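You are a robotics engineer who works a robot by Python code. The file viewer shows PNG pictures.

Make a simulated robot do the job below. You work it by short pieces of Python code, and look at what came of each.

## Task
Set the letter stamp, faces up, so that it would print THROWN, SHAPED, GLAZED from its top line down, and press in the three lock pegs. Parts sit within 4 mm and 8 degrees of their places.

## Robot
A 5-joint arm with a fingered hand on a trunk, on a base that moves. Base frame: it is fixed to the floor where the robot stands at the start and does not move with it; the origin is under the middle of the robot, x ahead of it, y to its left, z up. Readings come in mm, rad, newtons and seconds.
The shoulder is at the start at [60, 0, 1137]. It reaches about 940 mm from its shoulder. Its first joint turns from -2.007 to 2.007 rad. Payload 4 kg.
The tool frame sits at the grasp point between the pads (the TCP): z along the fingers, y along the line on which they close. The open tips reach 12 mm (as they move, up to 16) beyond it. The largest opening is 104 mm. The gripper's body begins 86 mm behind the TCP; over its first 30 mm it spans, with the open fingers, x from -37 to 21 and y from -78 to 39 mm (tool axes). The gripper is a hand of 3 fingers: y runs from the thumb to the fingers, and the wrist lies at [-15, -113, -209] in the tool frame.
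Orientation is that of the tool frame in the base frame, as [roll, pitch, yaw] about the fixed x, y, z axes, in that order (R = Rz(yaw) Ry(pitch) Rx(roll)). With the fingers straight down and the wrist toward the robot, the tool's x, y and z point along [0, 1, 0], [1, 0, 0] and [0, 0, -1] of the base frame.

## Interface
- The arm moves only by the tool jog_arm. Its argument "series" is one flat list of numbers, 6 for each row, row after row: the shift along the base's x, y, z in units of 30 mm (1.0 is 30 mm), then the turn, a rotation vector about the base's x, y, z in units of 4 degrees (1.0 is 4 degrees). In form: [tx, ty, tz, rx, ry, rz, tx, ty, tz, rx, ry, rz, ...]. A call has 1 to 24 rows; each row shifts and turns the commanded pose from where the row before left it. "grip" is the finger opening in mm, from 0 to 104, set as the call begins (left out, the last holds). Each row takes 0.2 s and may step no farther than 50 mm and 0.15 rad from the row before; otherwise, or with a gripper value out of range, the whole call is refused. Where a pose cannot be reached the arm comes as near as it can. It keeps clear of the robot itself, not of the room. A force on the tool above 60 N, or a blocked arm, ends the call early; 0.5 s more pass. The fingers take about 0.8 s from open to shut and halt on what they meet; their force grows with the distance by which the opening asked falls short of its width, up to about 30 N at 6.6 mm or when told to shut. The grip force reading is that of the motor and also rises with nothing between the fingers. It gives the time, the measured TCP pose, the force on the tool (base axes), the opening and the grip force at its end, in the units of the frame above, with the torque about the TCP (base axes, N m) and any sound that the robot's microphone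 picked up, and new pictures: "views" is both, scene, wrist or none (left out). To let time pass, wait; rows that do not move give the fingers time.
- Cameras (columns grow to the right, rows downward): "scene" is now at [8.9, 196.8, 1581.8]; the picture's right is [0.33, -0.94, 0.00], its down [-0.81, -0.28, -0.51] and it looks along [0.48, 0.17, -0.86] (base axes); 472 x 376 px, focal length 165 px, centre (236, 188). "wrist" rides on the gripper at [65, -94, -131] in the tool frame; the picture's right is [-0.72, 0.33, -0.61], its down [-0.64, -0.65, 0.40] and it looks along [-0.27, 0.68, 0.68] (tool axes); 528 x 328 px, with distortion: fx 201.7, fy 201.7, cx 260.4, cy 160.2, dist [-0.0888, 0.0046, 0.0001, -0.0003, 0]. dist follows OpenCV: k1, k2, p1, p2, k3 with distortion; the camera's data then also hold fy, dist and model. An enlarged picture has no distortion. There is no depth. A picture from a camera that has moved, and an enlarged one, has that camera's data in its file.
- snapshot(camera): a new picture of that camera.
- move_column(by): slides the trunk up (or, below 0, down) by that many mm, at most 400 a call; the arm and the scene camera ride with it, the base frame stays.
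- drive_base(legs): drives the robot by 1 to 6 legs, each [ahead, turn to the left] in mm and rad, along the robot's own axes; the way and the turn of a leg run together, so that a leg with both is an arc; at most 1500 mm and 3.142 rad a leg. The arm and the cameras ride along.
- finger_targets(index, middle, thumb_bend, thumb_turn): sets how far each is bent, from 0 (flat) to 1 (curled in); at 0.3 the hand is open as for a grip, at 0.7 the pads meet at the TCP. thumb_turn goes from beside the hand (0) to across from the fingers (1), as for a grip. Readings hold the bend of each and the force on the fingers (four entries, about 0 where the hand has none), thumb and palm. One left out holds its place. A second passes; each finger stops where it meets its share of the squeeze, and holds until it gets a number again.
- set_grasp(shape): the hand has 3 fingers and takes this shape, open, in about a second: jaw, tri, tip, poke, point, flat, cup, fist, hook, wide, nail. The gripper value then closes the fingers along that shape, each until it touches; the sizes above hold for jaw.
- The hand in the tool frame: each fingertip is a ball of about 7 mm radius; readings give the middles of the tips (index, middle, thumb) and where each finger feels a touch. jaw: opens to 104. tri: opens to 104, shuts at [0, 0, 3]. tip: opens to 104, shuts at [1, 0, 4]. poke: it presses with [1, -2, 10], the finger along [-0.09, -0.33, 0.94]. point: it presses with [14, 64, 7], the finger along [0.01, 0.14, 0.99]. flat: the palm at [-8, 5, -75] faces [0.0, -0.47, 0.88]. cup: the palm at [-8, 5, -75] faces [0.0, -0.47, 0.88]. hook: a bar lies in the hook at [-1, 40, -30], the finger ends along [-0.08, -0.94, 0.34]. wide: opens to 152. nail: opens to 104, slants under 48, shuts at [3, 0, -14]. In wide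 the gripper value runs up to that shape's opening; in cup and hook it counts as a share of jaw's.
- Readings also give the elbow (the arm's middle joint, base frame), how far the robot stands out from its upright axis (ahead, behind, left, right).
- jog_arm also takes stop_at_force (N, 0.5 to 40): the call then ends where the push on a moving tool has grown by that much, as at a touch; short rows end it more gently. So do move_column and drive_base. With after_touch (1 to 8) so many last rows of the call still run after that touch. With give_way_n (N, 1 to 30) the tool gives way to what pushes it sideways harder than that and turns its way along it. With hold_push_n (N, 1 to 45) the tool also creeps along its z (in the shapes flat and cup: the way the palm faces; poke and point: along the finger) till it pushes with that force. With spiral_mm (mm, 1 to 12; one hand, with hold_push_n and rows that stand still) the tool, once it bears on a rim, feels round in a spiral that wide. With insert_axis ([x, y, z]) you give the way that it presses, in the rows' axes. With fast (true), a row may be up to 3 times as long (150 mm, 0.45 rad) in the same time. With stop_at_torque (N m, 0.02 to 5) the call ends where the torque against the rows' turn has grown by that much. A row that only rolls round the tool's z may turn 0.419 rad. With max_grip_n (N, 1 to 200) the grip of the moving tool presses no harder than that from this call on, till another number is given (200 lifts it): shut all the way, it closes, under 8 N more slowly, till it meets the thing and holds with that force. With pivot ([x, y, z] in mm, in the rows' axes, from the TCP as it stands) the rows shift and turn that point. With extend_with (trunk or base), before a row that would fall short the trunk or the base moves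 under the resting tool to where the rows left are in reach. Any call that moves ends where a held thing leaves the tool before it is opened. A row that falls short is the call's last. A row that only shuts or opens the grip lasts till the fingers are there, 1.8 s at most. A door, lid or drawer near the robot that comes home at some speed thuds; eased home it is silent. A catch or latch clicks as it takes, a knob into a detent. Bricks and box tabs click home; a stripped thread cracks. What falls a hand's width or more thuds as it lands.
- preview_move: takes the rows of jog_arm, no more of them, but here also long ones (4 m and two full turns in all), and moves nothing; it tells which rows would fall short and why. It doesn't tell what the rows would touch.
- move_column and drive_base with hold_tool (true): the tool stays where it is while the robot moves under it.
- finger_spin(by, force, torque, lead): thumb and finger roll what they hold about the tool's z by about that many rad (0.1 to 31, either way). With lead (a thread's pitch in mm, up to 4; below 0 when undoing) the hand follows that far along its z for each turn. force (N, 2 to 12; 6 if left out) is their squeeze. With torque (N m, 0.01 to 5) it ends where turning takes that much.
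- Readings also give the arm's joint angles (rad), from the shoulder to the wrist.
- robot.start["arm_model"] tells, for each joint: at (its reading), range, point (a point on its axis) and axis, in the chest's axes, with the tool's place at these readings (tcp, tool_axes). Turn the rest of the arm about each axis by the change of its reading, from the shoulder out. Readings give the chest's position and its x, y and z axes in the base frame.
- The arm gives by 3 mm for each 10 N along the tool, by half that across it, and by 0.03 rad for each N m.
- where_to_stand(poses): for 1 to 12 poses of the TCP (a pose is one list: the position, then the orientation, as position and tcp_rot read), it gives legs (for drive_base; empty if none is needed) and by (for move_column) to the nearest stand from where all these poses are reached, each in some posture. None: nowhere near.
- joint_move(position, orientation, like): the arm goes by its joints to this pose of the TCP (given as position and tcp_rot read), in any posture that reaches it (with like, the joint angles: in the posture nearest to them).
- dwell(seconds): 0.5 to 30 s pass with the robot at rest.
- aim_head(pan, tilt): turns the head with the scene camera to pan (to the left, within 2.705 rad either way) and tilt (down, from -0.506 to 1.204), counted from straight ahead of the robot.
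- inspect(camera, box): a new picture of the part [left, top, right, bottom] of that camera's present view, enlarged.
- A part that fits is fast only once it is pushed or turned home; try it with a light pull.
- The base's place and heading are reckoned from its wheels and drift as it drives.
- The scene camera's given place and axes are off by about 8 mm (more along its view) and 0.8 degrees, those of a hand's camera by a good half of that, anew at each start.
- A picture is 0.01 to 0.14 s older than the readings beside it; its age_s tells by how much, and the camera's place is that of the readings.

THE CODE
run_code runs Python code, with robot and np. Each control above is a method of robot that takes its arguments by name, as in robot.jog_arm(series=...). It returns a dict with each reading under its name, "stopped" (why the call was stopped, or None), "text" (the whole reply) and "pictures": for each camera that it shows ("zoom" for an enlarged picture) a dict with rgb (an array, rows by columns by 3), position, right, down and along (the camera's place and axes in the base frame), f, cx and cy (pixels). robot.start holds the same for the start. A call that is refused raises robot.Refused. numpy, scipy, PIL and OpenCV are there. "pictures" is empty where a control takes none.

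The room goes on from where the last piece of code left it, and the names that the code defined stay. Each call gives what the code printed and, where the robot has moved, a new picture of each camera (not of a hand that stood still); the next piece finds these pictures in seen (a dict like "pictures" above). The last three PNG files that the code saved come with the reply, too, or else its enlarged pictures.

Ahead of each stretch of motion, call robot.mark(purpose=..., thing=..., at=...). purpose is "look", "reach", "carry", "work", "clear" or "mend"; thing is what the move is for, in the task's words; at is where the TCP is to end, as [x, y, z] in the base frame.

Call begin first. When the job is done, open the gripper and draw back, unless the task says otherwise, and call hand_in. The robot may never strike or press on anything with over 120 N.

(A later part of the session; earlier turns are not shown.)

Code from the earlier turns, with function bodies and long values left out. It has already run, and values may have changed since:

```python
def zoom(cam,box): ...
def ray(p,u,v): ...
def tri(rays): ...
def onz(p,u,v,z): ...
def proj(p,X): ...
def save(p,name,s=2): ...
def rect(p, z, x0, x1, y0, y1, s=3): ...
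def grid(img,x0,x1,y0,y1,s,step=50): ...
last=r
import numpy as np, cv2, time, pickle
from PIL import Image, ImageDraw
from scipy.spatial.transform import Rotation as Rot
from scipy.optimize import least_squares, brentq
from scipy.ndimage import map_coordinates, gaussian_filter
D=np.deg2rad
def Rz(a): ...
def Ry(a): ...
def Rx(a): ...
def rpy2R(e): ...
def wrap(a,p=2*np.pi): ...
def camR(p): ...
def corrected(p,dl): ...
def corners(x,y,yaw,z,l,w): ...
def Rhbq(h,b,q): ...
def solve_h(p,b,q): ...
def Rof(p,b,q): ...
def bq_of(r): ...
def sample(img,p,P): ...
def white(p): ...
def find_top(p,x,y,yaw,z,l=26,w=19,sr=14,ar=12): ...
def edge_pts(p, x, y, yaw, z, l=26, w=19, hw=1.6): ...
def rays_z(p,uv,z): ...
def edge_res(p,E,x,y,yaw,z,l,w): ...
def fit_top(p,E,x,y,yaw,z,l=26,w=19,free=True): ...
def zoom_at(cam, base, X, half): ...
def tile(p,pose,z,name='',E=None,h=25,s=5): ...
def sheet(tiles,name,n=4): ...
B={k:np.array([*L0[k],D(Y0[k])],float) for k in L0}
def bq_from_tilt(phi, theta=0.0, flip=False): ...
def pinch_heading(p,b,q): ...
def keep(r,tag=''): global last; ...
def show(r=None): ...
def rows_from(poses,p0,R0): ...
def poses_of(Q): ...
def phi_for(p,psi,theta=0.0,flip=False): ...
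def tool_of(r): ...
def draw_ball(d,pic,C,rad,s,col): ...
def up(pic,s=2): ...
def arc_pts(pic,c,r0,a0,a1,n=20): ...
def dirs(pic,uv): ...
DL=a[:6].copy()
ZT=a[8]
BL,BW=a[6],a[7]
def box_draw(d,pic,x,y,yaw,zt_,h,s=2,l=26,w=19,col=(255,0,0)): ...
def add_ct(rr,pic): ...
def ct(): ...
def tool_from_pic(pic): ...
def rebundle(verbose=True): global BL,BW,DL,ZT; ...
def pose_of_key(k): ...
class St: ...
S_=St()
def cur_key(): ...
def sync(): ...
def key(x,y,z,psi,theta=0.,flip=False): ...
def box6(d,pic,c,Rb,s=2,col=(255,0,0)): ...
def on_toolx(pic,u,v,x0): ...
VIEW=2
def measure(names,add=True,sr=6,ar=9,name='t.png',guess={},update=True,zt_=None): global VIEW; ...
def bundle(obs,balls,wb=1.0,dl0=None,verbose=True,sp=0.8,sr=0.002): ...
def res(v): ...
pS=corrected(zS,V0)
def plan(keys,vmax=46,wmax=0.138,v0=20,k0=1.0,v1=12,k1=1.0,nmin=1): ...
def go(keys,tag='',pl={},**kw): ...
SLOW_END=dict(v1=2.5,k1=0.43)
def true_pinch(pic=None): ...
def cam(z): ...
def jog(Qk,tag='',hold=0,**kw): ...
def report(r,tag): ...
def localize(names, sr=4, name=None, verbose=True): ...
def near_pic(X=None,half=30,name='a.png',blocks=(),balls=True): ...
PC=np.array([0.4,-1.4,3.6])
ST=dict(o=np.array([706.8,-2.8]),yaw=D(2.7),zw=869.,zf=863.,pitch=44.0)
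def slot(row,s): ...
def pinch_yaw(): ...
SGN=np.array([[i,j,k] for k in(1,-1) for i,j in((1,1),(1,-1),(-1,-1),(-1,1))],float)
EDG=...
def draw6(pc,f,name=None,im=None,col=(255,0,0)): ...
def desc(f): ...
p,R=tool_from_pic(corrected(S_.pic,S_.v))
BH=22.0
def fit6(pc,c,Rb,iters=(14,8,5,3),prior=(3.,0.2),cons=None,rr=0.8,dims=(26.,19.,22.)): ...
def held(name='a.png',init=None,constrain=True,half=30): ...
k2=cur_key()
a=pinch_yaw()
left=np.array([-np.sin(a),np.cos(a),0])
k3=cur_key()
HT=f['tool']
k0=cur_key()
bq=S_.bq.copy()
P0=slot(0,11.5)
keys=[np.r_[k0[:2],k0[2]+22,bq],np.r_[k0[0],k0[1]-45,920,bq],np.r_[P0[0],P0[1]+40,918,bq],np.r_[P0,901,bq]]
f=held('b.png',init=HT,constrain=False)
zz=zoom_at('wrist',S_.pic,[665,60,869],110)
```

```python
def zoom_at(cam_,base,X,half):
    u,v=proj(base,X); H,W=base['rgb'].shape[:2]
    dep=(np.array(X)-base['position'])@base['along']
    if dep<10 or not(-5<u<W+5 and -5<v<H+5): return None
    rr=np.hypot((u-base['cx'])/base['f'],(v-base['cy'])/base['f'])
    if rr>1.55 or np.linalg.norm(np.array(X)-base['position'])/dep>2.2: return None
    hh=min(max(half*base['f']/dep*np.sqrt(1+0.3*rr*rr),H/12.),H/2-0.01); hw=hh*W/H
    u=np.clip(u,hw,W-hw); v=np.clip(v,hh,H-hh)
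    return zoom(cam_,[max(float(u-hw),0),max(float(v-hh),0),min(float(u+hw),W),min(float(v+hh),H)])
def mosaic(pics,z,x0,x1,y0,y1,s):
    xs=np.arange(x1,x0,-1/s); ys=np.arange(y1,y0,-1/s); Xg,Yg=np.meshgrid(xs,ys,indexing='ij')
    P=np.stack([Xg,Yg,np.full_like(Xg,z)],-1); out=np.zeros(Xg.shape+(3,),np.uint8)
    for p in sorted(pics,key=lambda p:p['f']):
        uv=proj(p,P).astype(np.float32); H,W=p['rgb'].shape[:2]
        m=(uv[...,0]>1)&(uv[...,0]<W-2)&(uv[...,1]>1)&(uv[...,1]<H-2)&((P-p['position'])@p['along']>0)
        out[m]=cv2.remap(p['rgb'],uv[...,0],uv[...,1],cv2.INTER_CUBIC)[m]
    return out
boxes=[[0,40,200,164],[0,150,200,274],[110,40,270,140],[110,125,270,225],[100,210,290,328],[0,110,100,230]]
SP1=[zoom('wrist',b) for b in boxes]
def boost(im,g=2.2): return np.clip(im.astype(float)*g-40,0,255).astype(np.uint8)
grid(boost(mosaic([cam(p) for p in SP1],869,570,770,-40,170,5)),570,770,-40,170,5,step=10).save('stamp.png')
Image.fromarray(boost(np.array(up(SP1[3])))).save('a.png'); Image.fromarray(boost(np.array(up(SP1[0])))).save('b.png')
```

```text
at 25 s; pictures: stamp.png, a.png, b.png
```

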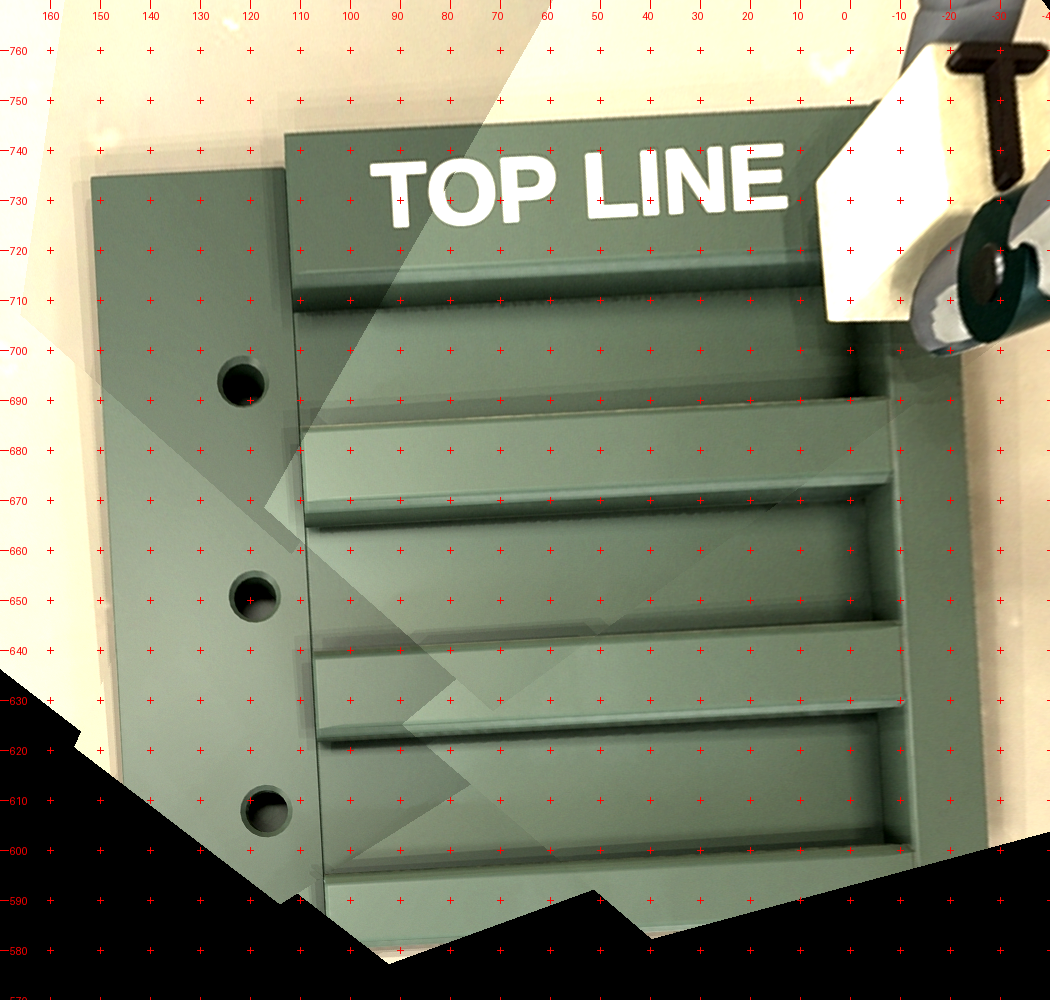

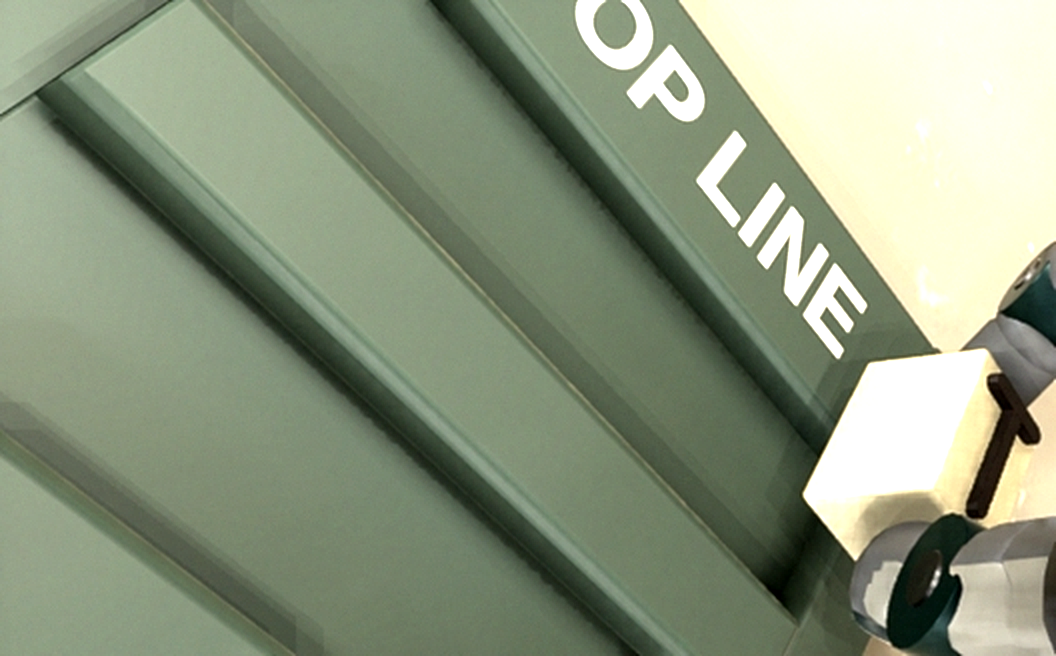

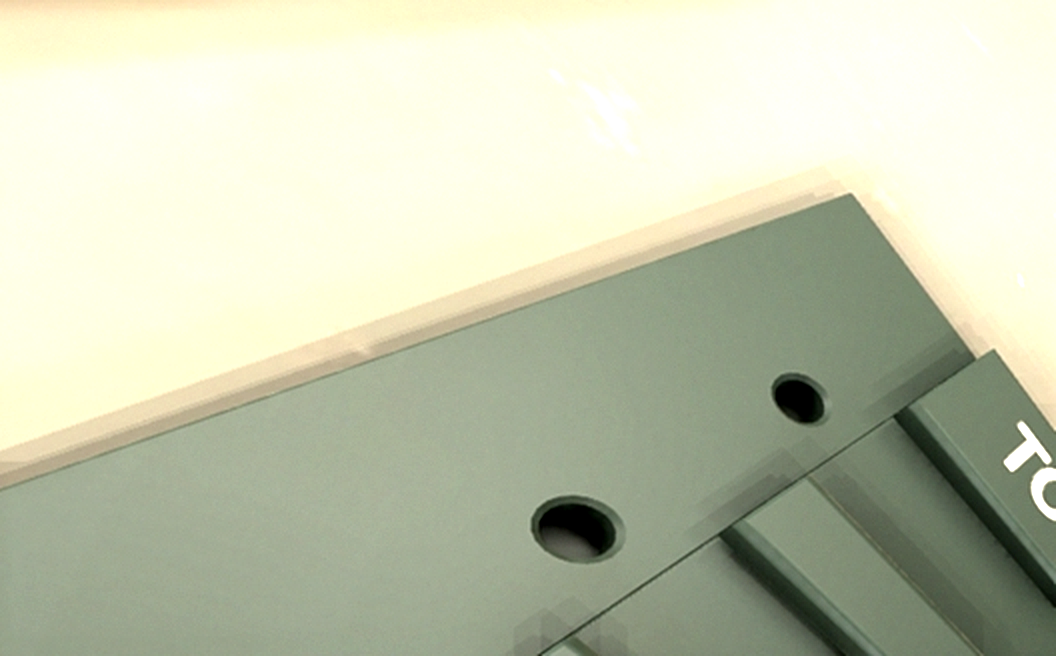

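```python
def st2w(u,s,z,st=None):
    st=st or ST; c,sn=np.cos(st['yaw']),np.sin(st['yaw']); u,s,z=np.broadcast_arrays(np.asarray(u,float),np.asarray(s,float),np.asarray(z,float))
    return np.stack([st['o'][0]+u*c-s*sn,st['o'][1]+u*sn+s*c,z],-1)
def w2st(P,st=None):
    st=st or ST; P=np.asarray(P,float); Q=(P[...,:2]-st['o'])@Rz(st['yaw'])[:2,:2]; return np.concatenate([Q,P[...,2:]],-1)
def best_pic(pics,P):
    ok=[]
    for p in pics:
        uv=proj(p,P); H,W=p['rgb'].shape[:2]
        if ((uv[...,0]>2)&(uv[...,0]<W-3)&(uv[...,1]>2)&(uv[...,1]<H-3)&((P-p['position'])@p['along']>0)).all(): ok.append(p)
    return max(ok,key=lambda p:p['f']) if ok else None
def lum(p):
    if 'lum' not in p: p['lum']=gaussian_filter(p['rgb'].astype(float).mean(2),0.7)
    return p['lum']
def line_pts(pics,A,Bq,nrm,hw,sign,n=12,thr=12,seg=None):
    # edge points along the line A-B, looking along nrm for a step of the given sign
    out=[]; s=np.arange(-hw-.5,hw+.51,0.05)
    for t in np.linspace(0,1,n):
        P=A+(Bq-A)*t+s[:,None]*nrm; p=best_pic(pics,P)
        if p is None: continue
        v=sample(lum(p),p,P); g=sign*(v[10:]-v[:-10]); ss=s[5:-5]; k=g.argmax()
        if g[k]<thr or k<3 or k>len(g)-4: continue
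        lo,hi=max(k-10,0),k+11; ww=np.clip(g[lo:hi]-0.6*g[k],0,None); s0=(ww*ss[lo:hi]).sum()/ww.sum()
        out.append((p,proj(p,A+(Bq-A)*t+s0*nrm)))
    return out
WP=[cam(p) for p in SP1]
ST.update(zw=872.,zf=865.5)
def strect(pics,z,u0,u1,s0,s1,sc):
    us=np.arange(u1,u0,-1/sc); ss=np.arange(s1,s0,-1/sc); U,S=np.meshgrid(us,ss,indexing='ij'); P=st2w(U,S,z)
    out=np.zeros(U.shape+(3,),np.uint8)
    for p in sorted(pics,key=lambda p:p['f']):
        uv=proj(p,P).astype(np.float32); H,W=p['rgb'].shape[:2]
        m=(uv[...,0]>1)&(uv[...,0]<W-2)&(uv[...,1]>1)&(uv[...,1]<H-2)&((P-p['position'])@p['along']>0)
        out[m]=cv2.remap(p['rgb'],uv[...,0],uv[...,1],cv2.INTER_CUBIC)[m]
    return out
def text_ends(pics,z):
    im=strect(pics,z,15,40,5,110,8).mean(2); th=(np.percentile(im,97)+np.median(im))/2
    m=im>th; m[:,-40:]=False; ii,jj=np.nonzero(m); 
    return np.array([40-np.percentile(ii,0.3)/8,40-np.percentile(ii,99.7)/8,110-np.percentile(jj,0.2)/8,110-np.percentile(jj,99.8)/8,40-ii.mean()/8,110-jj.mean()/8]).round(2)
for zz in (871,872,873): print(zz,'scene',text_ends([pS],zz),'wrist',text_ends(WP,zz))
a=np.hstack([boost(strect([pS],872,-125,50,-25,160,3)),boost(strect(WP,872,-125,50,-25,160,3))])
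b=np.hstack([boost(strect([pS],865.5,-125,50,-25,160,3)),boost(strect(WP,865.5,-125,50,-25,160,3))])
Image.fromarray(np.vstack([a,b])).save('a.png')
import matplotlib
```

```text
871 scene [35.12 22.75 99.   19.25 29.13 57.96] wrist [33.12 20.62 97.   16.38 27.09 54.5 ]
872 scene [34.12 21.65 99.25 19.5  28.12 58.15] wrist [32.25 19.75 97.12 10.34 26.2  54.92]
873 scene [33.12 20.62 99.38 19.75 27.1  58.37] wrist [31.25 16.88 97.25 10.12 25.2  54.61]
Traceback (most recent call last):
  File "code34", line 45, in <module>
    import matplotlib
ModuleNotFoundError: No module named 'matplotlib'
at 25 s; pictures: a.png
```

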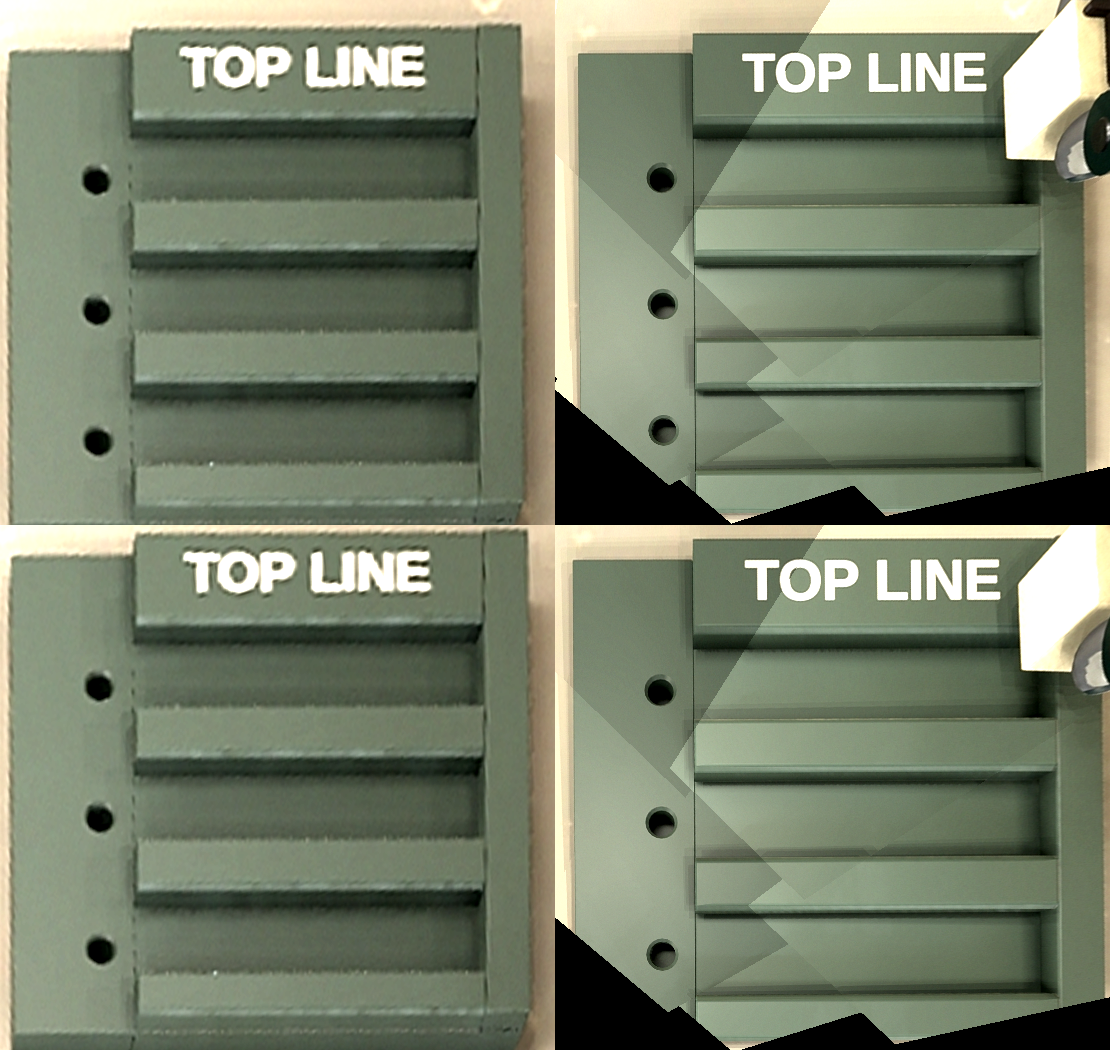

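```python
ST.update(zw=872.4,zf=865.6)
def stgrid(pics,z,u0,u1,s0,s1,sc,step=5,g=2.2):
    im=Image.fromarray(boost(strect(pics,z,u0,u1,s0,s1,sc),g)); d=ImageDraw.Draw(im)
    for u in np.arange(np.ceil(u0),u1):
        v=(u1-u)*sc; d.line([(0,v),(10 if u%step==0 else 4,v)],fill=(255,0,0))
        if u%step==0: d.text((12,v-5),str(int(u)),fill=(255,0,0))
    for s in np.arange(np.ceil(s0),s1):
        x=(s1-s)*sc; d.line([(x,0),(x,10 if s%step==0 else 4)],fill=(255,0,0))
        if s%step==0: d.text((x-6,12),str(int(s)),fill=(255,0,0))
    return np.array(im)
Image.fromarray(np.hstack([stgrid(WP,872.4,-70,45,-20,25,9),stgrid(WP,865.6,-70,45,-20,25,9),stgrid(WP,872.4,-70,45,100,120,9)])).save('a.png')
Image.fromarray(np.hstack([stgrid(WP,865.6,-105,45,100,160,7)])).save('b.png')
print(w2st(cam(S_.pic)['position']))
```

```text
[ -98.41441011  114.89005863 1010.43528836]
at 25 s; pictures: a.png, b.png
```

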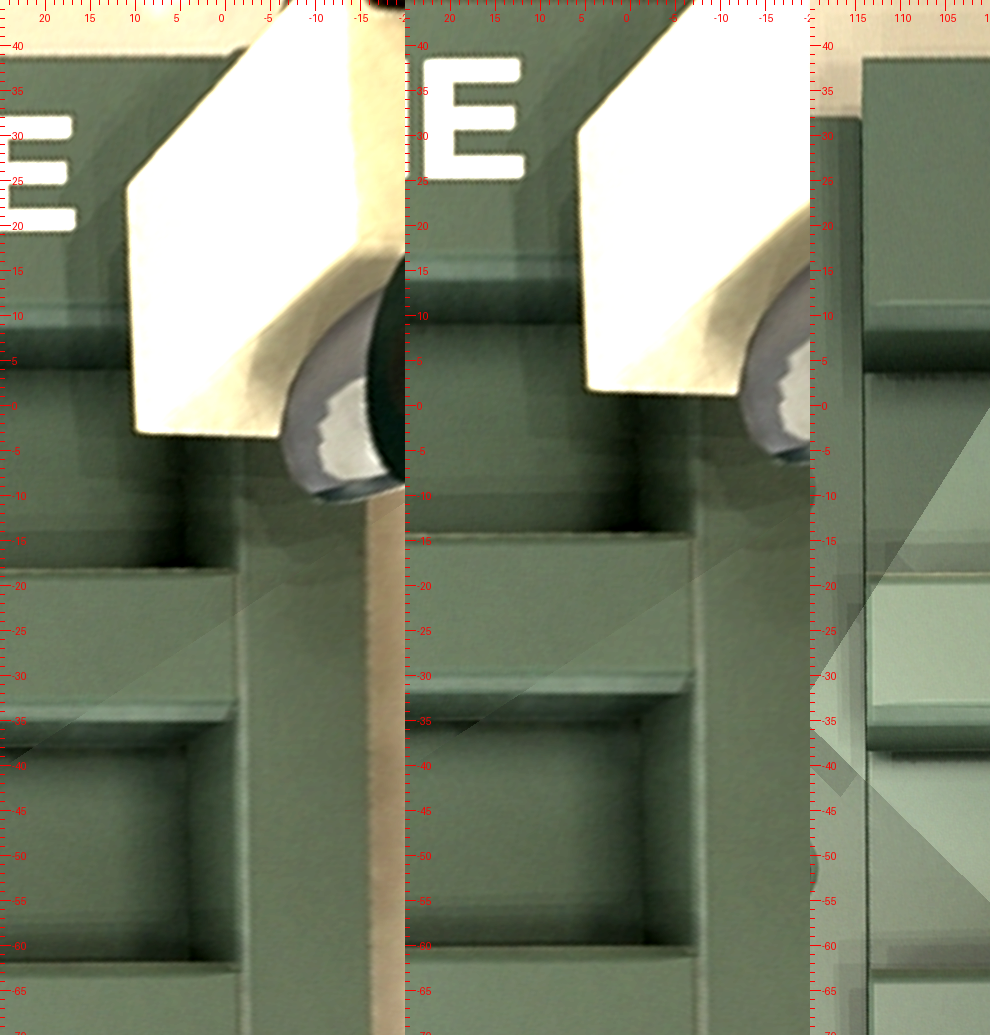

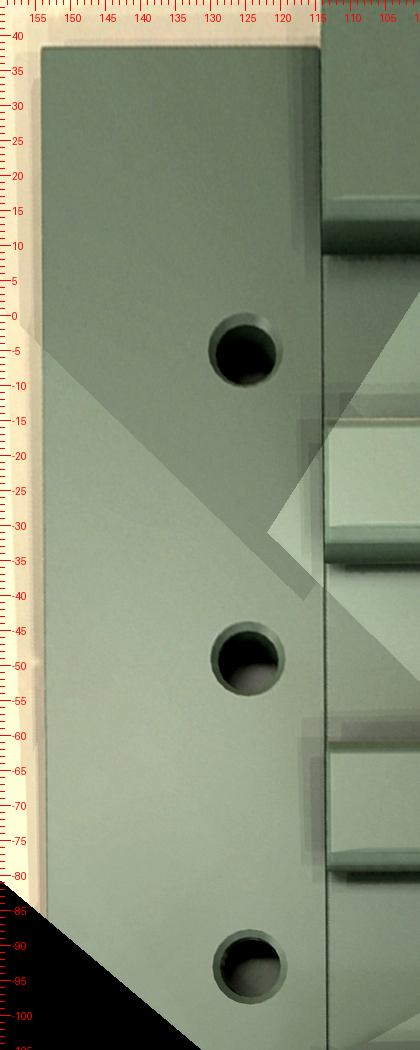

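```python
o=st2w(-3.85,-1.2,0)[:2]; ST.update(o=o,yaw=D(3.0),zw=872.4,zf=865.4,pitch=44.05)
REF=dict(pics=WP,st=dict(ST))
def held(name='a.png',init=None,pinz=None,half=30,ycon=None):
    p,R=tool_from_pic(corrected(S_.pic,S_.v)); tp=p+R@PC
    z=zoom_at('wrist',S_.pic,tp-[0,0,6],half); pc=cam(z)
    if init is None:
        y=R[:,1]; R0=Rz(np.arctan2(y[1],y[0])); c0=tp-[0,0,BH/2-5]
    else: c0,R0=p+R@init[0],R@init[1]
    f=fit6(pc,c0,R0)
    d=f['c']-pc['position']; d/=np.linalg.norm(d); pin=f['R'].T@(tp-f['c']); db=f['R'].T@d; t=0
    if pinz is not None: t=(pin[2]-pinz)/db[2]
    elif ycon is not None: t=(ycon-(R.T@(f['c']-p))[1])/(R.T@d)[1]
    if name: draw6(pc,f,name)
    f['c']=f['c']+t*d; f['C']=f['C']+t*d
    f['tool']=(R.T@(f['c']-p),R.T@f['R']); f['pin']=f['R'].T@(tp-f['c'])
    print('held',desc(f),'| pinch in block',f['pin'].round(2),'shift %.1f'%t,'pinch yaw %.1f'%np.degrees(np.arctan2(R[1,1],R[0,1])),'tool c',f['tool'][0].round(2))
    return f
f=held(None,init=HT,pinz=5.2)
Cs=w2st(f['C']); print(Cs.round(2))
def place_keys(f,row,s_face,h_obs,gap0=2.2,over=0.4,sink=0.3):
    Cs=w2st(f['C']); foot=Cs[4:]; 
    du=-ST['pitch']*row-foot[:,0].mean()
    order=np.argsort(Cs[:4,1])[:2]; top_r=Cs[order,1].mean(); foot_r=Cs[order+4,1].mean()
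    sr=min(foot_r,foot_r+(top_r-foot_r)*h_obs/BH)
    dz=ST['zf']-np.sort(foot[:,2])[:2].mean()
    tp=true_pinch(); c,sn=np.cos(ST['yaw']),np.sin(ST['yaw'])
    def K(ds,h): 
        s=s_face-sr+ds; return np.r_[tp[0]+du*c-s*sn,tp[1]+du*sn+s*c,tp[2]+dz+h,S_.bq]
    print('shift u %.2f s %.2f z %.2f'%(du,s_face-sr,dz))
    return K
sync(); K=place_keys(f,0,0.,7.)
robot.mark(purpose='carry',thing='letter T',at=list(K(0,0)[:3]))
Qk=[K(2.2,15),K(2.2,11),K(2.2,8.5),K(2.2,6),K(2.0,3.5),K(1.0,1.5),K(-0.3,1.0),K(-0.3,-0.2)]
r=jog(Qk,'place',hold=2,stop_at_force=5)
f=held('a.png',init=f['tool'],pinz=5.2); print(w2st(f['C']).round(2))
```

```text
held top [707.37   6.58 906.48] roll 4.8 pitch 1.2 yaw 4.4 h 22.0 inl 78/79 rms 0.07 | pinch in block [-1.67  0.48  5.2 ] shift -1.2 pinch yaw 3.0 tool c [2.05 0.17 8.59]
[[ 1.7700e+01  2.0300e+01  9.0701e+02]
 [ 1.8120e+01  1.3700e+00  9.0542e+02]
 [-7.8700e+00  7.4000e-01  9.0595e+02]
 [-8.2900e+00  1.9670e+01  9.0754e+02]
 [ 1.7210e+01  2.2130e+01  8.8510e+02]
 [ 1.7630e+01  3.2000e+00  8.8350e+02]
 [-8.3500e+00  2.5800e+00  8.8403e+02]
 [-8.7800e+00  2.1500e+01  8.8562e+02]]
shift u -4.43 s -2.31 z -18.37
place n10 t 27.2 pinch [702.    6.3 884.4] err cam [0.8 1.7 2.2] read [1.1 0.8 1.4] rerr [ 0.04 -0.11  0.03] F [0.1, 0.4, 2.6] w 19.9 ff 4.1 [6.7, 0.0, 0.0, 0.0, 4.4, 0.1] tips [0.1, 16.2, 3.8] [-0.2, -20.1, 3.0]  ['mean force: [-0.74, 0.98, 2.16]', 'touch: [[0.9, 14.4, 7.7], -, [0.0, -13.5, 3.5]]']
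held top [703.64   5.47 890.14] roll 7.1 pitch 0.8 yaw 3.7 h 22.0 inl 61/63 rms 0.06 | pinch in block [-1.46  0.18  5.2 ] shift -1.2 pinch yaw 2.4 tool c [ 2.5  -0.04  8.39]
[[ 1.4030e+01  1.9190e+01  8.9113e+02]
 [ 1.4230e+01  3.4000e-01  8.8879e+02]
 [-1.1760e+01  2.0000e-02  8.8916e+02]
 [-1.1960e+01  1.8870e+01  8.9150e+02]
 [ 1.3690e+01  2.1900e+01  8.6930e+02]
 [ 1.3890e+01  3.0400e+00  8.6696e+02]
 [-1.2110e+01  2.7300e+00  8.6733e+02]
 [-1.2310e+01  2.1580e+01  8.6967e+02]]
at 27 s; pictures: scene, wrist, a.png
```

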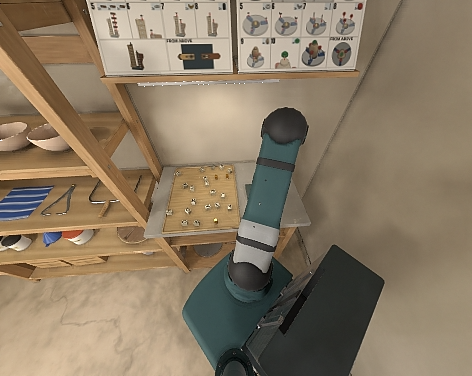

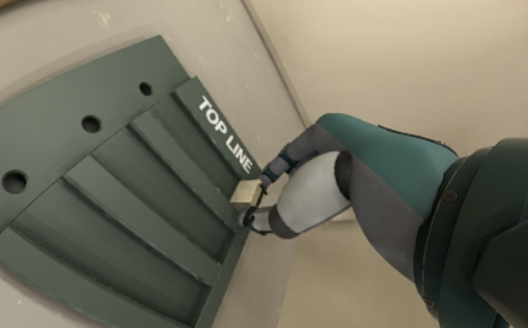

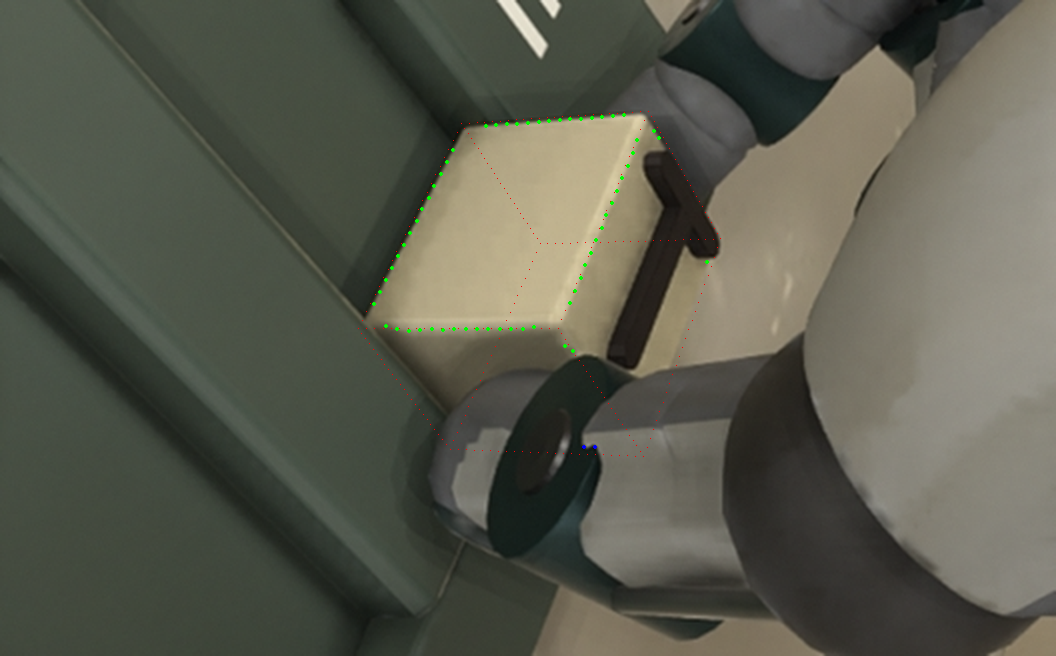

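```python
# reference patches on the holder (stamp coordinates u,s; plane)
def stpatch(p,z,u0,u1,s0,s1,sc=6):
    us=np.arange(u1,u0,-1/sc); ss=np.arange(s1,s0,-1/sc); U,S=np.meshgrid(us,ss,indexing='ij')
    return sample(lum(p),p,st2w(U,S,z)).astype(np.float32)
def mkref(name,u0,u1,s0,s1,z):
    P=st2w([u0,u0,u1,u1],[s0,s1,s0,s1],z); p=best_pic(WP,P)
    return dict(name=name,box=(u0,u1,s0,s1),z=z,t=stpatch(p,z,u0,u1,s0,s1))
PATCH=[mkref('t%d'%i,21,39,s0,s0+20,ST['zw']) for i,s0 in enumerate((15.5,32,48,64,81))]
def hole_pts(pc,row,guess=(0,0),R0=5.25):
    c=np.array([-ST['pitch']*row+guess[0],HOLE_S+guess[1]]); out=[]; rr=np.arange(R0-1.0,R0+1.0,0.04)
    for a in np.linspace(0,2*np.pi,36,endpoint=False):
        P=st2w(c[0]+rr*np.cos(a),c[1]+rr*np.sin(a),ST['zf']); v=sample(lum(pc),pc,P); g=np.abs(v[8:]-v[:-8]); r_=rr[4:-4]
        k=(g*np.exp(-0.5*((r_-R0)/0.5)**2)).argmax()
        if g[k]>2.5: out.append((c[0]+r_[k]*np.cos(a),c[1]+r_[k]*np.sin(a)))
    out=np.array(out)
    if len(out)<12: return None
    s=least_squares(lambda x:np.r_[np.linalg.norm(out-x[:2],axis=1)-x[2],2*(x[2]-R0)],[*c,R0],loss='cauchy',f_scale=0.1)
    return s.x,(np.abs(s.fun)<0.15).sum()
HOLE_S=126.2
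for row in range(3):
    p=best_pic(WP,st2w([-ST['pitch']*row-7,-ST['pitch']*row+7]*2,[119,119,133,133],ST['zf'])); print(hole_pts(p,row))
for nm,A,Bq,nr,sg_ in (('L3',(42.5,5,ST['zw']),(42.5,112,ST['zw']),(1,0),1),('L2',(42.5,118,ST['zf']),(42.5,153,ST['zf']),(1,0),1),('L1',(40,155.2,ST['zf']),(-70,155.2,ST['zf']),(0,1),1),('L4',(-15,-14.5,ST['zw']),(-80,-14.5,ST['zw']),(0,-1),1)):
    n3=st2w(*nr,0)-st2w(0,0,0); pts=line_pts(WP,st2w(*A),st2w(*Bq),n3,1.5,sg_,n=8)
    print(nm,[tuple(w2st(rays_z(p,uv[None],A[2])[0])[:2].round(2)) for p,uv in pts])
```

```text
Traceback (most recent call last):
  File "code37", line 9, in <module>
    PATCH=[mkref('t%d'%i,21,39,s0,s0+20,ST['zw']) for i,s0 in enumerate((15.5,32,48,64,81))]
           ~~~~~^^^^^^^^^^^^^^^^^^^^^^^^^^^^^^^^^
  File "code37", line 8, in mkref
    return dict(name=name,box=(u0,u1,s0,s1),z=z,t=stpatch(p,z,u0,u1,s0,s1))
                                                  ~~~~~~~^^^^^^^^^^^^^^^^^
  File "code37", line 5, in stpatch
    return sample(lum(p),p,st2w(U,S,z)).astype(np.float32)
                  ~~~^^^
  File "code34", line 14, in lum
    if 'lum' not in p: p['lum']=gaussian_filter(p['rgb'].astype(float).mean(2),0.7)
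       ^^^^^^^^^^^^^^
TypeError: argument of type 'NoneType' is not iterable
at 27 s; pictures: none, as the robot has not moved
```

```python
def mkref(name,u0,u1,s0,s1,z):
    P=st2w([u0,u0,u1,u1],[s0,s1,s0,s1],z); p=best_pic(WP,P)
    t=stpatch(p,z,u0,u1,s0,s1) if p is not None else gaussian_filter(strect(WP,z,u0,u1,s0,s1,6).astype(np.float32).mean(2),1.2)
    return dict(name=name,box=(u0,u1,s0,s1),z=z,t=t)
PATCH=[mkref('t%d'%i,21,39,s0,s0+20,ST['zw']) for i,s0 in enumerate((15.5,32,48,64,81))]
def hole_pts(pc,row,guess=(0,0),R0=5.25):
    c=np.array([-ST['pitch']*row+guess[0],HOLE_S+guess[1]]); out=[]; rr=np.arange(R0-1.0,R0+1.0,0.04)
    for a in np.linspace(0,2*np.pi,36,endpoint=False):
        P=st2w(c[0]+rr*np.cos(a),c[1]+rr*np.sin(a),ST['zf']); v=sample(lum(pc),pc,P); g=np.abs(v[8:]-v[:-8]); r_=rr[4:-4]
        k=(g*np.exp(-0.5*((r_-R0)/0.5)**2)).argmax()
        if g[k]>2.5: out.append((c[0]+r_[k]*np.cos(a),c[1]+r_[k]*np.sin(a)))
    out=np.array(out)
    if len(out)<12: return None
    s=least_squares(lambda x:np.r_[np.linalg.norm(out-x[:2],axis=1)-x[2],2*(x[2]-R0)],[*c,R0],loss='cauchy',f_scale=0.1)
    return s.x,(np.abs(s.fun)<0.15).sum()
HOLE_S=126.2
for row in range(3):
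    p=best_pic(WP,st2w([-ST['pitch']*row-7,-ST['pitch']*row+7]*2,[119,119,133,133],ST['zf'])); print(hole_pts(p,row))
for nm,A,Bq,nr,sg_ in (('L3',(42.5,15,ST['zw']),(42.5,112,ST['zw']),(1,0),1),('L2',(42.5,118,ST['zf']),(42.5,153,ST['zf']),(1,0),1),('L1',(40,155.2,ST['zf']),(-70,155.2,ST['zf']),(0,1),1),('L4',(-15,-14.5,ST['zw']),(-80,-14.5,ST['zw']),(0,-1),1),('seam',(10,115.4,ST['zf']),(-100,115.4,ST['zf']),(0,1),1)):
    n3=st2w(*nr,0)-st2w(0,0,0); pts=line_pts(WP,st2w(*A),st2w(*Bq),n3,1.5,sg_,n=8)
    print(nm,np.array([w2st(rays_z(p,uv[None],A[2])[0])[:2] for p,uv in pts]).round(2).tolist())
Image.fromarray(np.hstack([p['t'][:107] for p in PATCH]).clip(0,255).astype(np.uint8)).save('a.png')
```

```text
(array([ -0.14687772, 126.2263047 ,   5.25633617]), np.int64(29))
(array([-44.38600116, 126.11926024,   5.32743429]), np.int64(36))
(array([-88.48765618, 126.04738273,   5.33569623]), np.int64(33))
L3 [[42.78, 15.0], [42.85, 28.86], [42.84, 42.71], [42.9, 56.57], [42.92, 70.43], [43.12, 84.29], [43.12, 98.14], [43.1, 112.0]]
L2 [[43.25, 118.0], [43.25, 123.0], [43.28, 128.0], [43.3, 133.0], [43.29, 138.0], [43.29, 143.0], [43.31, 148.0], [43.3, 153.0]]
L1 [[40.0, 155.31], [24.29, 155.29], [8.57, 155.28], [-7.14, 155.33], [-22.86, 155.36], [-54.29, 156.7], [-70.0, 156.24]]
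L4 []
seam [[10.0, 115.49], [-5.71, 115.46], [-21.43, 115.47], [-37.14, 115.39], [-52.86, 115.34], [-68.57, 115.4], [-84.29, 115.27], [-100.0, 115.27]]
at 27 s; pictures: a.png
```

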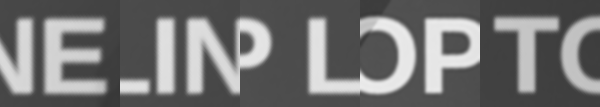

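```python
HOLES=[(-0.15,126.23),(-44.39,126.12),(-88.49,126.05)]
def subpix(m):
    _,mx,_,(j,i)=cv2.minMaxLoc(m)
    if not(0<i<m.shape[0]-1 and 0<j<m.shape[1]-1): return None
    di=0.5*(m[i-1,j]-m[i+1,j])/(m[i-1,j]-2*m[i,j]+m[i+1,j]); dj=0.5*(m[i,j-1]-m[i,j+1])/(m[i,j-1]-2*m[i,j]+m[i,j+1])
    return i+di,j+dj,mx
def inside(p,P):
    uv=proj(p,P); H,W=p['rgb'].shape[:2]
    return ((uv[...,0]>2)&(uv[...,0]<W-3)&(uv[...,1]>2)&(uv[...,1]<H-3)&((P-p['position'])@p['along']>0)).all()
PLACED={}   # name -> (u,s,yaw) in holder axes
STOBS=[]
def loc_stamp(blocks=(),holes=(0,1,2),text=True,verbose=True,name=None):
    pts=[]; eds=[]; S_.v=np.zeros(6); tiles=[]; used=[]
    def solve():
        def res(v):
            out=[v[:3]/1.2,v[3:]/0.003]
            for z,uv,X,sg_ in pts: out.append((rays_z(corrected(z,DL+v),uv[None],X[2])[0,:2]-X[:2])/sg_)
            for z,E,ps in eds: out.append(edge_res(corrected(z,DL+v),E,*ps,BL,BW)/0.9)
            return np.concatenate(out)
        s=least_squares(res,S_.v,loss='soft_l1',x_scale=[1,1,1,.002,.002,.002]); S_.v=s.x; return s
    if text:
        zs=[z for z in (zoom_at('wrist',S_.pic,st2w(30,s_,ST['zw']),36) for s_ in(40,82)) if z is not None]
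        for pt in PATCH:
            u0,u1,s0,s1=pt['box']; m=4
            for z in zs:
                pc=cam(z)
                if not inside(pc,st2w([u0-m,u0-m,u1+m,u1+m],[s0-m,s1+m,s0-m,s1+m],pt['z'])): continue
                im=stpatch(pc,pt['z'],u0-m,u1+m,s0-m,s1+m); r_=subpix(cv2.matchTemplate(im,pt['t'].astype(np.float32),cv2.TM_CCOEFF_NORMED))
                if r_ is None or r_[2]<0.85: continue
                du,ds=m-r_[0]/6,m-r_[1]/6; cu,cs=(u0+u1)/2,(s0+s1)/2
                pts.append((z,proj(pc,st2w(cu+du,cs+ds,pt['z'])),st2w(cu,cs,pt['z']),0.15)); used.append(pt['name']); break
        if pts: solve()
    for k in blocks:
        u,s,a=PLACED[k]; X=st2w(u,s,ST['zf']+BH); z=zoom_at('wrist',S_.pic,X,28)
        if z is None: continue
        pc=cam(z); sc,x,y,aa=find_top(pc,X[0],X[1],a+ST['yaw'],X[2],BL,BW,sr=2.8 if not(pts or eds) else 1.4,ar=0); E=edge_pts(pc,x,y,aa,X[2],BL,BW,hw=0.9)
        if len(E)<20: continue
        eds.append((z,E,(X[0],X[1],a+ST['yaw'],X[2]))); used.append(k); solve()
    for row in holes:
        X=st2w(*HOLES[row],ST['zf']); z=zoom_at('wrist',S_.pic,X,16)
        if z is None: continue
        pc=cam(z)
        if not inside(pc,X+np.array([[8,8,0],[8,-8,0],[-8,8,0],[-8,-8,0]])): continue
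        g=np.array(HOLES[row])-[-ST['pitch']*row,HOLE_S]; best=None
        for dg in ([(0,0)] if len(pts)+len(eds)>2 else [(i,j) for i in(-2.4,-1.2,0,1.2,2.4) for j in(-2.4,-1.2,0,1.2,2.4)]):
            h=hole_pts(pc,row,g+dg)
            if h is not None:
                h=hole_pts(pc,row,h[0][:2]-[-ST['pitch']*row,HOLE_S]) or h
                if abs(h[0][2]-5.3)<0.25 and(best is None or h[1]>best[1]): best=h
        if best is None or best[1]<15: continue
        pts.append((z,proj(pc,st2w(*best[0][:2],ST['zf'])),X,0.15)); used.append('h%d'%row); solve()
    if not(pts or eds): print('no landmarks'); return
    s=solve()
    if verbose: print('loc',used,s.x[:3].round(2),np.degrees(s.x[3:]).round(2),'res',round(np.abs(s.fun[6:]).max(),1),round(np.std(s.fun[6:]),2),'pinch',w2st(true_pinch()).round(2),'err',(w2st(true_pinch())-w2st(S_.aim[:3])).round(2))
loc_stamp()
f=held(None,init=f['tool'],pinz=5.2); print(w2st(f['C']).round(2))
z=zoom_at('wrist',S_.pic,true_pinch()-[0,0,8],22); Image.fromarray(boost(np.array(up(z)),1.7)).save('a.png')
```

```text
loc ['t0', 't1', 't2', 't3', 't4', 'h0', 'h1'] [-0.21  1.61  0.14] [-0.08 -0.02 -0.03] res 0.5 0.26 pinch [ -1.65   9.21 883.84] err [-0.33  0.37  1.63]
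held top [702.49   4.14 889.55] roll 7.2 pitch 0.8 yaw 3.9 h 22.0 inl 60/62 rms 0.06 | pinch in block [-1.47  0.17  5.2 ] shift -1.6 pinch yaw 2.4 tool c [ 2.52 -0.02  8.38]
[[ 1.2790e+01  1.7960e+01  8.9055e+02]
 [ 1.3040e+01 -8.9000e-01  8.8818e+02]
 [-1.2960e+01 -1.2800e+00  8.8856e+02]
 [-1.3210e+01  1.7570e+01  8.9092e+02]
 [ 1.2430e+01  2.0690e+01  8.6872e+02]
 [ 1.2680e+01  1.8400e+00  8.6636e+02]
 [-1.3310e+01  1.4500e+00  8.6673e+02]
 [-1.3560e+01  2.0310e+01  8.6910e+02]]
at 27 s; pictures: a.png
```

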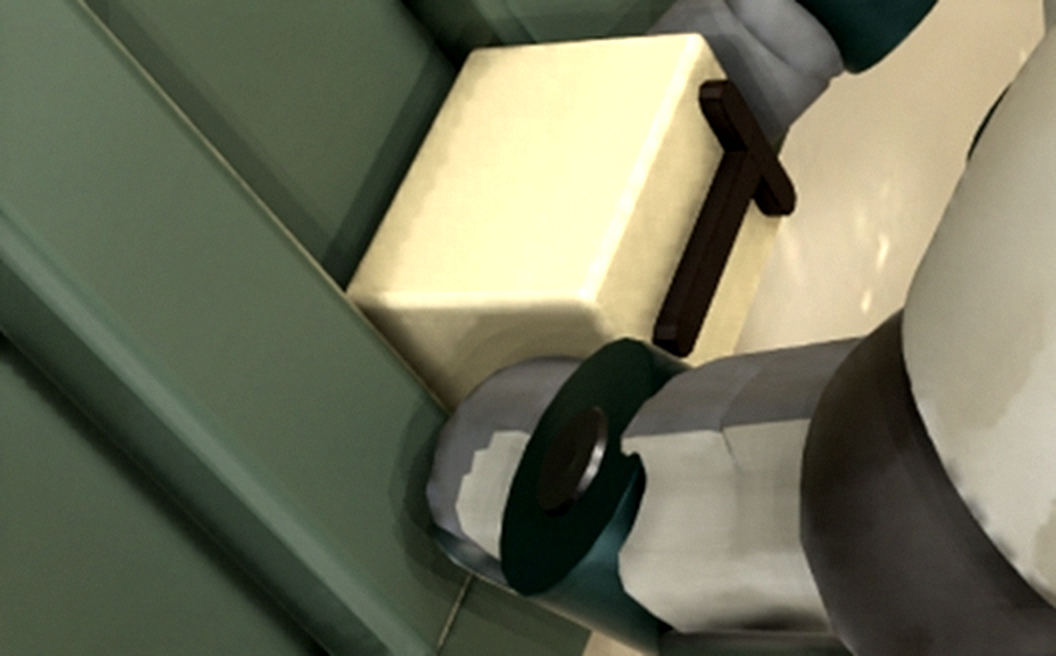

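```python
sync(); k0=cur_key()
robot.mark(purpose='clear',thing='letter T',at=[k0[0],k0[1],k0[2]+25])
r=jog([k0+[0,0,0.7,0,0],k0+[0,0,4,0,0],k0+[0,0,11,0,0],k0+[-1,3,22,0,0]],'release',grip=36)
loc_stamp()
def check_placed(k,row,s,name='t.png',sr=4,tiles=None):
    X=st2w(-ST['pitch']*row,s,ST['zf']+BH); z=zoom_at('wrist',S_.pic,X,28); pc=cam(z)
    f=fit6(pc,X-[0,0,BH/2],Rz(ST['yaw']))
    d=f['c']-pc['position']; c=pc['position']+d*(ST['zf']+BH/2-pc['position'][2])/d[2]
    e=Rot.from_matrix(f['R']).as_euler('xyz'); q=w2st(c)
    print(k,'u %.2f s %.2f'%(q[0]+ST['pitch']*row,q[1]),'free z %.1f'%(f['c'][2]-BH/2-ST['zf']),'roll %.1f pitch %.1f yaw %.1f'%(np.degrees(e[0]),np.degrees(e[1]),np.degrees(e[2]-ST['yaw'])),f['inl'].sum())
    if name: draw6(pc,f,name)
    return q[0],q[1],e[2]-ST['yaw']
PLACED['T']=check_placed('T',0,11,'a.png')
```

```text
release n4 t 29.1 pinch [701.9   8.5 904.7] err cam [ 2.1  0.6 -1.2] read [ 1.3  1.1 -1.6] rerr [ 0.1  -0.08 -0.22] F [-0.3, -0.2, -0.2] w 36.7 ff 0.0 [0.0, 0.0, 0.0, 0.0, 0.0, 0.0] tips [-0.1, 25.5, 3.9] [0.1, -26.0, 2.7]  []
loc ['t0', 't1', 't2', 't3', 't4', 'h0', 'h1', 'h2'] [-0.41  1.18 -0.71] [ 0.02 -0.07 -0.08] res 0.6 0.25 pinch [ -1.82  12.5  904.38] err [ 0.67  0.24 -1.46]
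T u -0.82 s 10.84 free z -0.8 roll -0.5 pitch -0.6 yaw 0.7 79
at 29 s; pictures: scene, wrist, a.png
```

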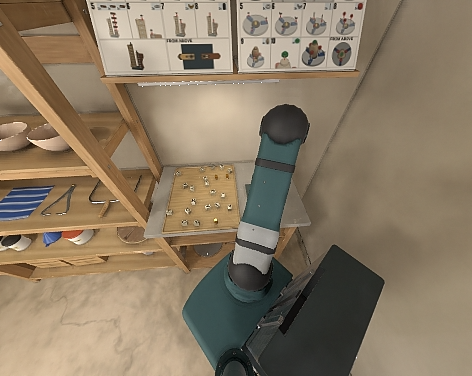

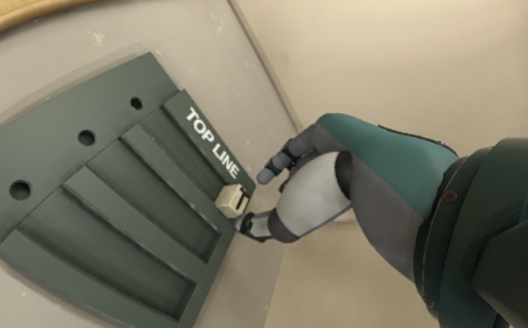

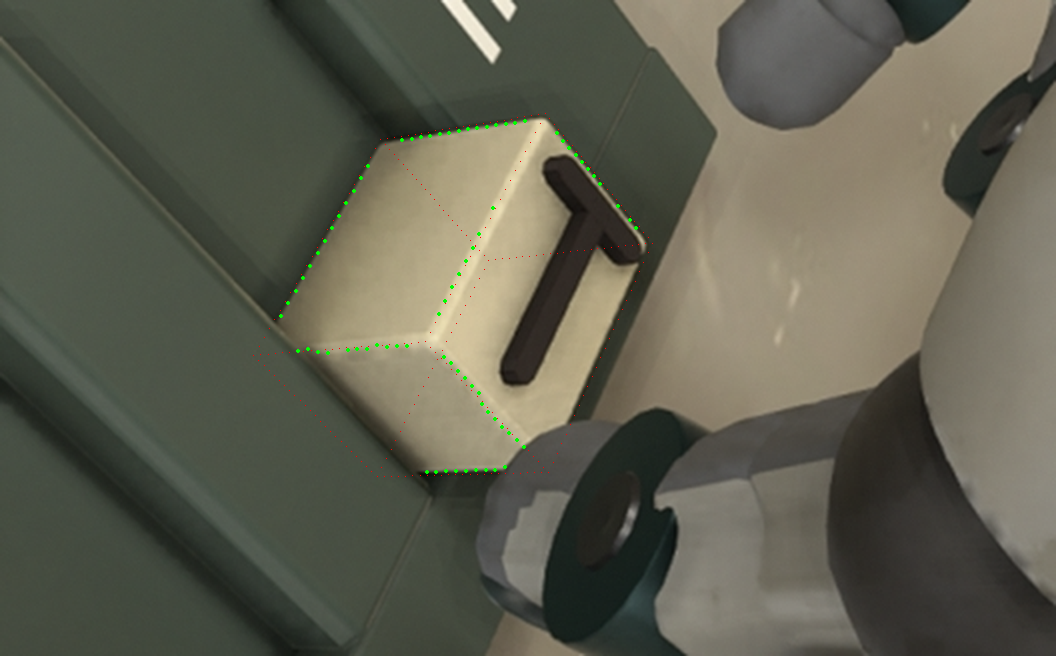

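```python
def phi_slot(row,col,flip=False):
    return phi_for([*slot(row,10+19*col),884],ST['yaw'],0,flip)
f2=phi_slot(0,1); print(np.degrees(f2))
x,y,a=B['H2']; k0=cur_key(); bq=bq_from_tilt(f2)
robot.mark(purpose='reach',thing='letter H',at=[x,y,ZT-8])
keys=[np.r_[k0[0]-12,k0[1]+45,925,S_.bq],np.r_[625,290,935,bq],np.r_[x+8,y-45,925,bq],np.r_[x,y,ZT+28,bq]]
r=go(keys,'to H',pl=dict(v0=20,v1=10,k1=0.7),grip=48)
m=measure(['H2','O','D2','R'],sr=6,ar=6)
```

```text
17.112948900444213
to H n14 t 32.3 pinch [554.4 555.9 906.7] err cam [ 0.2 -1.8 -0.3] read [-0.8 -1.7 -0.1] rerr [ 0.04  0.06 -0.21] F [0.0, 0.1, -0.3] w 45.8 ff 0.1 [0.0, 0.0, 0.0, 0.1, 0.1, 0.0] tips [0.0, 30.7, 4.4] [0.2, -31.6, 3.0]  []
H2 27.6 [550.38 558.64] 92.4 moved [-3.89  0.95] -1.4 [25.49 18.86] 38 0.06 DOUBT
O 36.2 [490.84 470.05] 91.8 moved [0.37 1.28] -0.1 [25.69 18.71] 63 0.07 
D2 28.7 [559.7  465.32] 50.5 moved [-0.62  1.52] 0.0 [25.53 18.86] 49 0.05 
R out of view
at 32 s; pictures: scene, wrist, t.png
```

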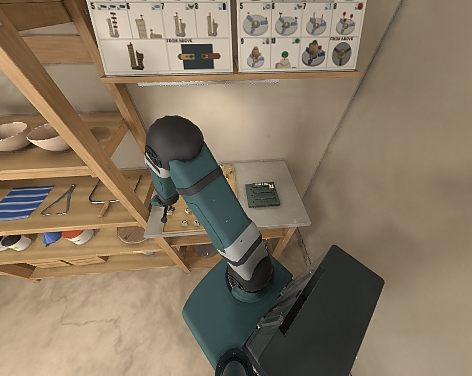

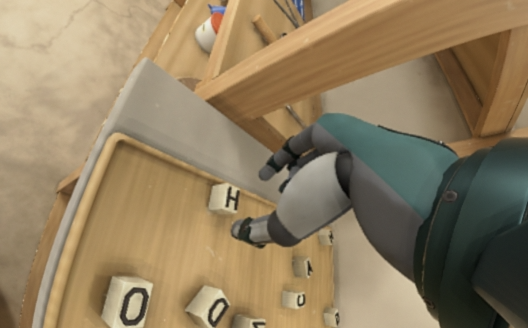

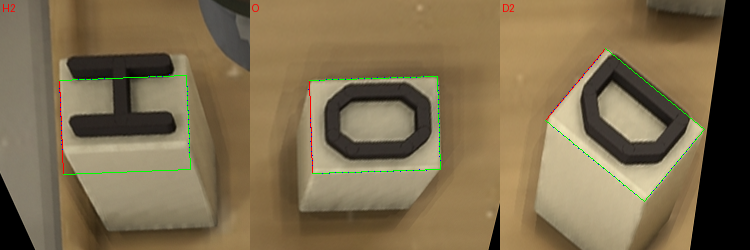

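```python
def upright(zc):
    return lambda c,Rb:[(c[2]-zc)/0.02,Rb[0,2]/0.001,Rb[1,2]/0.001]
def coarse(pc,x,y,a,zc,sr=6,angs=(0,)):
    im=pc['rgb'].astype(float)+1; H,W=im.shape[:2]; q=im[...,2]/im[...,0]; L=im.mean(2)
    mask=((q>0.62)&(q<0.92)&(L>70))|((L<62)&(im[...,0]>=im[...,1]-1)&(q>0.75)); mask=mask.astype(np.float32)
    best=None
    for da in angs:
        C=(SGN*[13,9.5,11])@Rz(a+da).T+[x,y,zc]; U=proj(pc,C); hull=cv2.convexHull(U.astype(np.float32))
        t=np.zeros((H,W),np.uint8); cv2.fillConvexPoly(t,np.round(hull).astype(np.int32),1)
        ring=cv2.dilate(t,np.ones((13,13),np.uint8)); k=t*2.0-ring
        pxmm=np.linalg.norm(proj(pc,np.array([x,y,zc])+pc['down'])-proj(pc,[x,y,zc])); m=int(sr*pxmm)
        sc=cv2.matchTemplate(np.pad(mask-0.5,m),k.astype(np.float32),cv2.TM_CCORR)/t.sum(); _,mx,_,(j,i)=cv2.minMaxLoc(sc)
        if best is None or mx>best[0]: best=(mx,proj(pc,[x,y,zc])+[j-m,i-m],a+da)
    P=rays_z(pc,best[1][None],zc)[0]; return P[0],P[1],best[2],best[0]
def measure6(k,guess=None,sr=6,angs=(0,),name='a.png',update=True):
    x,y,a=B[k] if guess is None else guess; zc=ZT-BH/2
    z=zoom_at('wrist',S_.pic,[x,y,zc],24+sr); pc=cam(z)
    x,y,a,sc=coarse(pc,x,y,a,zc,sr,angs)
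    f=fit6(pc,[x,y,zc],Rz(a),cons=upright(zc),iters=(12,8,5,3)); a=np.arctan2(f['R'][1,0],f['R'][0,0])
    print(k,f['c'][:2].round(2),'yaw %.1f'%np.degrees(a),'moved',(f['c'][:2]-B[k][:2]).round(1),'turned %.1f'%np.degrees(wrap(a-B[k][2])),'sc %.2f'%sc,'inl %d/%d rms %.2f'%(f['inl'].sum(),len(f['inl']),f['rms']))
    if name: draw6(pc,f,name)
    if update: B[k]=np.r_[f['c'][:2],a]
    return f
f=measure6('H2',name='b.png'); g=measure6('O',update=False,name=None)
assert f['inl'].sum()>55
sync(); x,y,a=B['H2']
kH=np.r_[x,y,ZT-8,S_.bq]
r=go([kH],'down',pl=dict(v0=10,**SLOW_END))
print(np.degrees(pinch_yaw()))
z=near_pic(blocks=[B['H2']])
```

```text
H2 [555.58 559.06] yaw 92.8 moved [1.3 1.4] turned -1.0 sc 0.46 inl 93/94 rms 0.08
O [491.18 469.97] yaw 91.0 moved [ 0.3 -0.1] turned -0.9 sc 0.53 inl 120/120 rms 0.11
down n5 t 33.6 pinch [556.6 560.1 870.3] err cam [ 1.   1.1 -0.7] read [ 0.4  1.2 -1.5] rerr [ 0.15  0.   -0.15] F [0.5, 0.5, 0.1] w 45.8 ff 0.2 [0.0, 0.1, 0.0, 0.0, 0.1, 0.0] tips [0.0, 30.7, 4.4] [0.2, -31.6, 3.0]  []
68.4259523126167
at 34 s; pictures: scene, wrist, b.png, a.png
```

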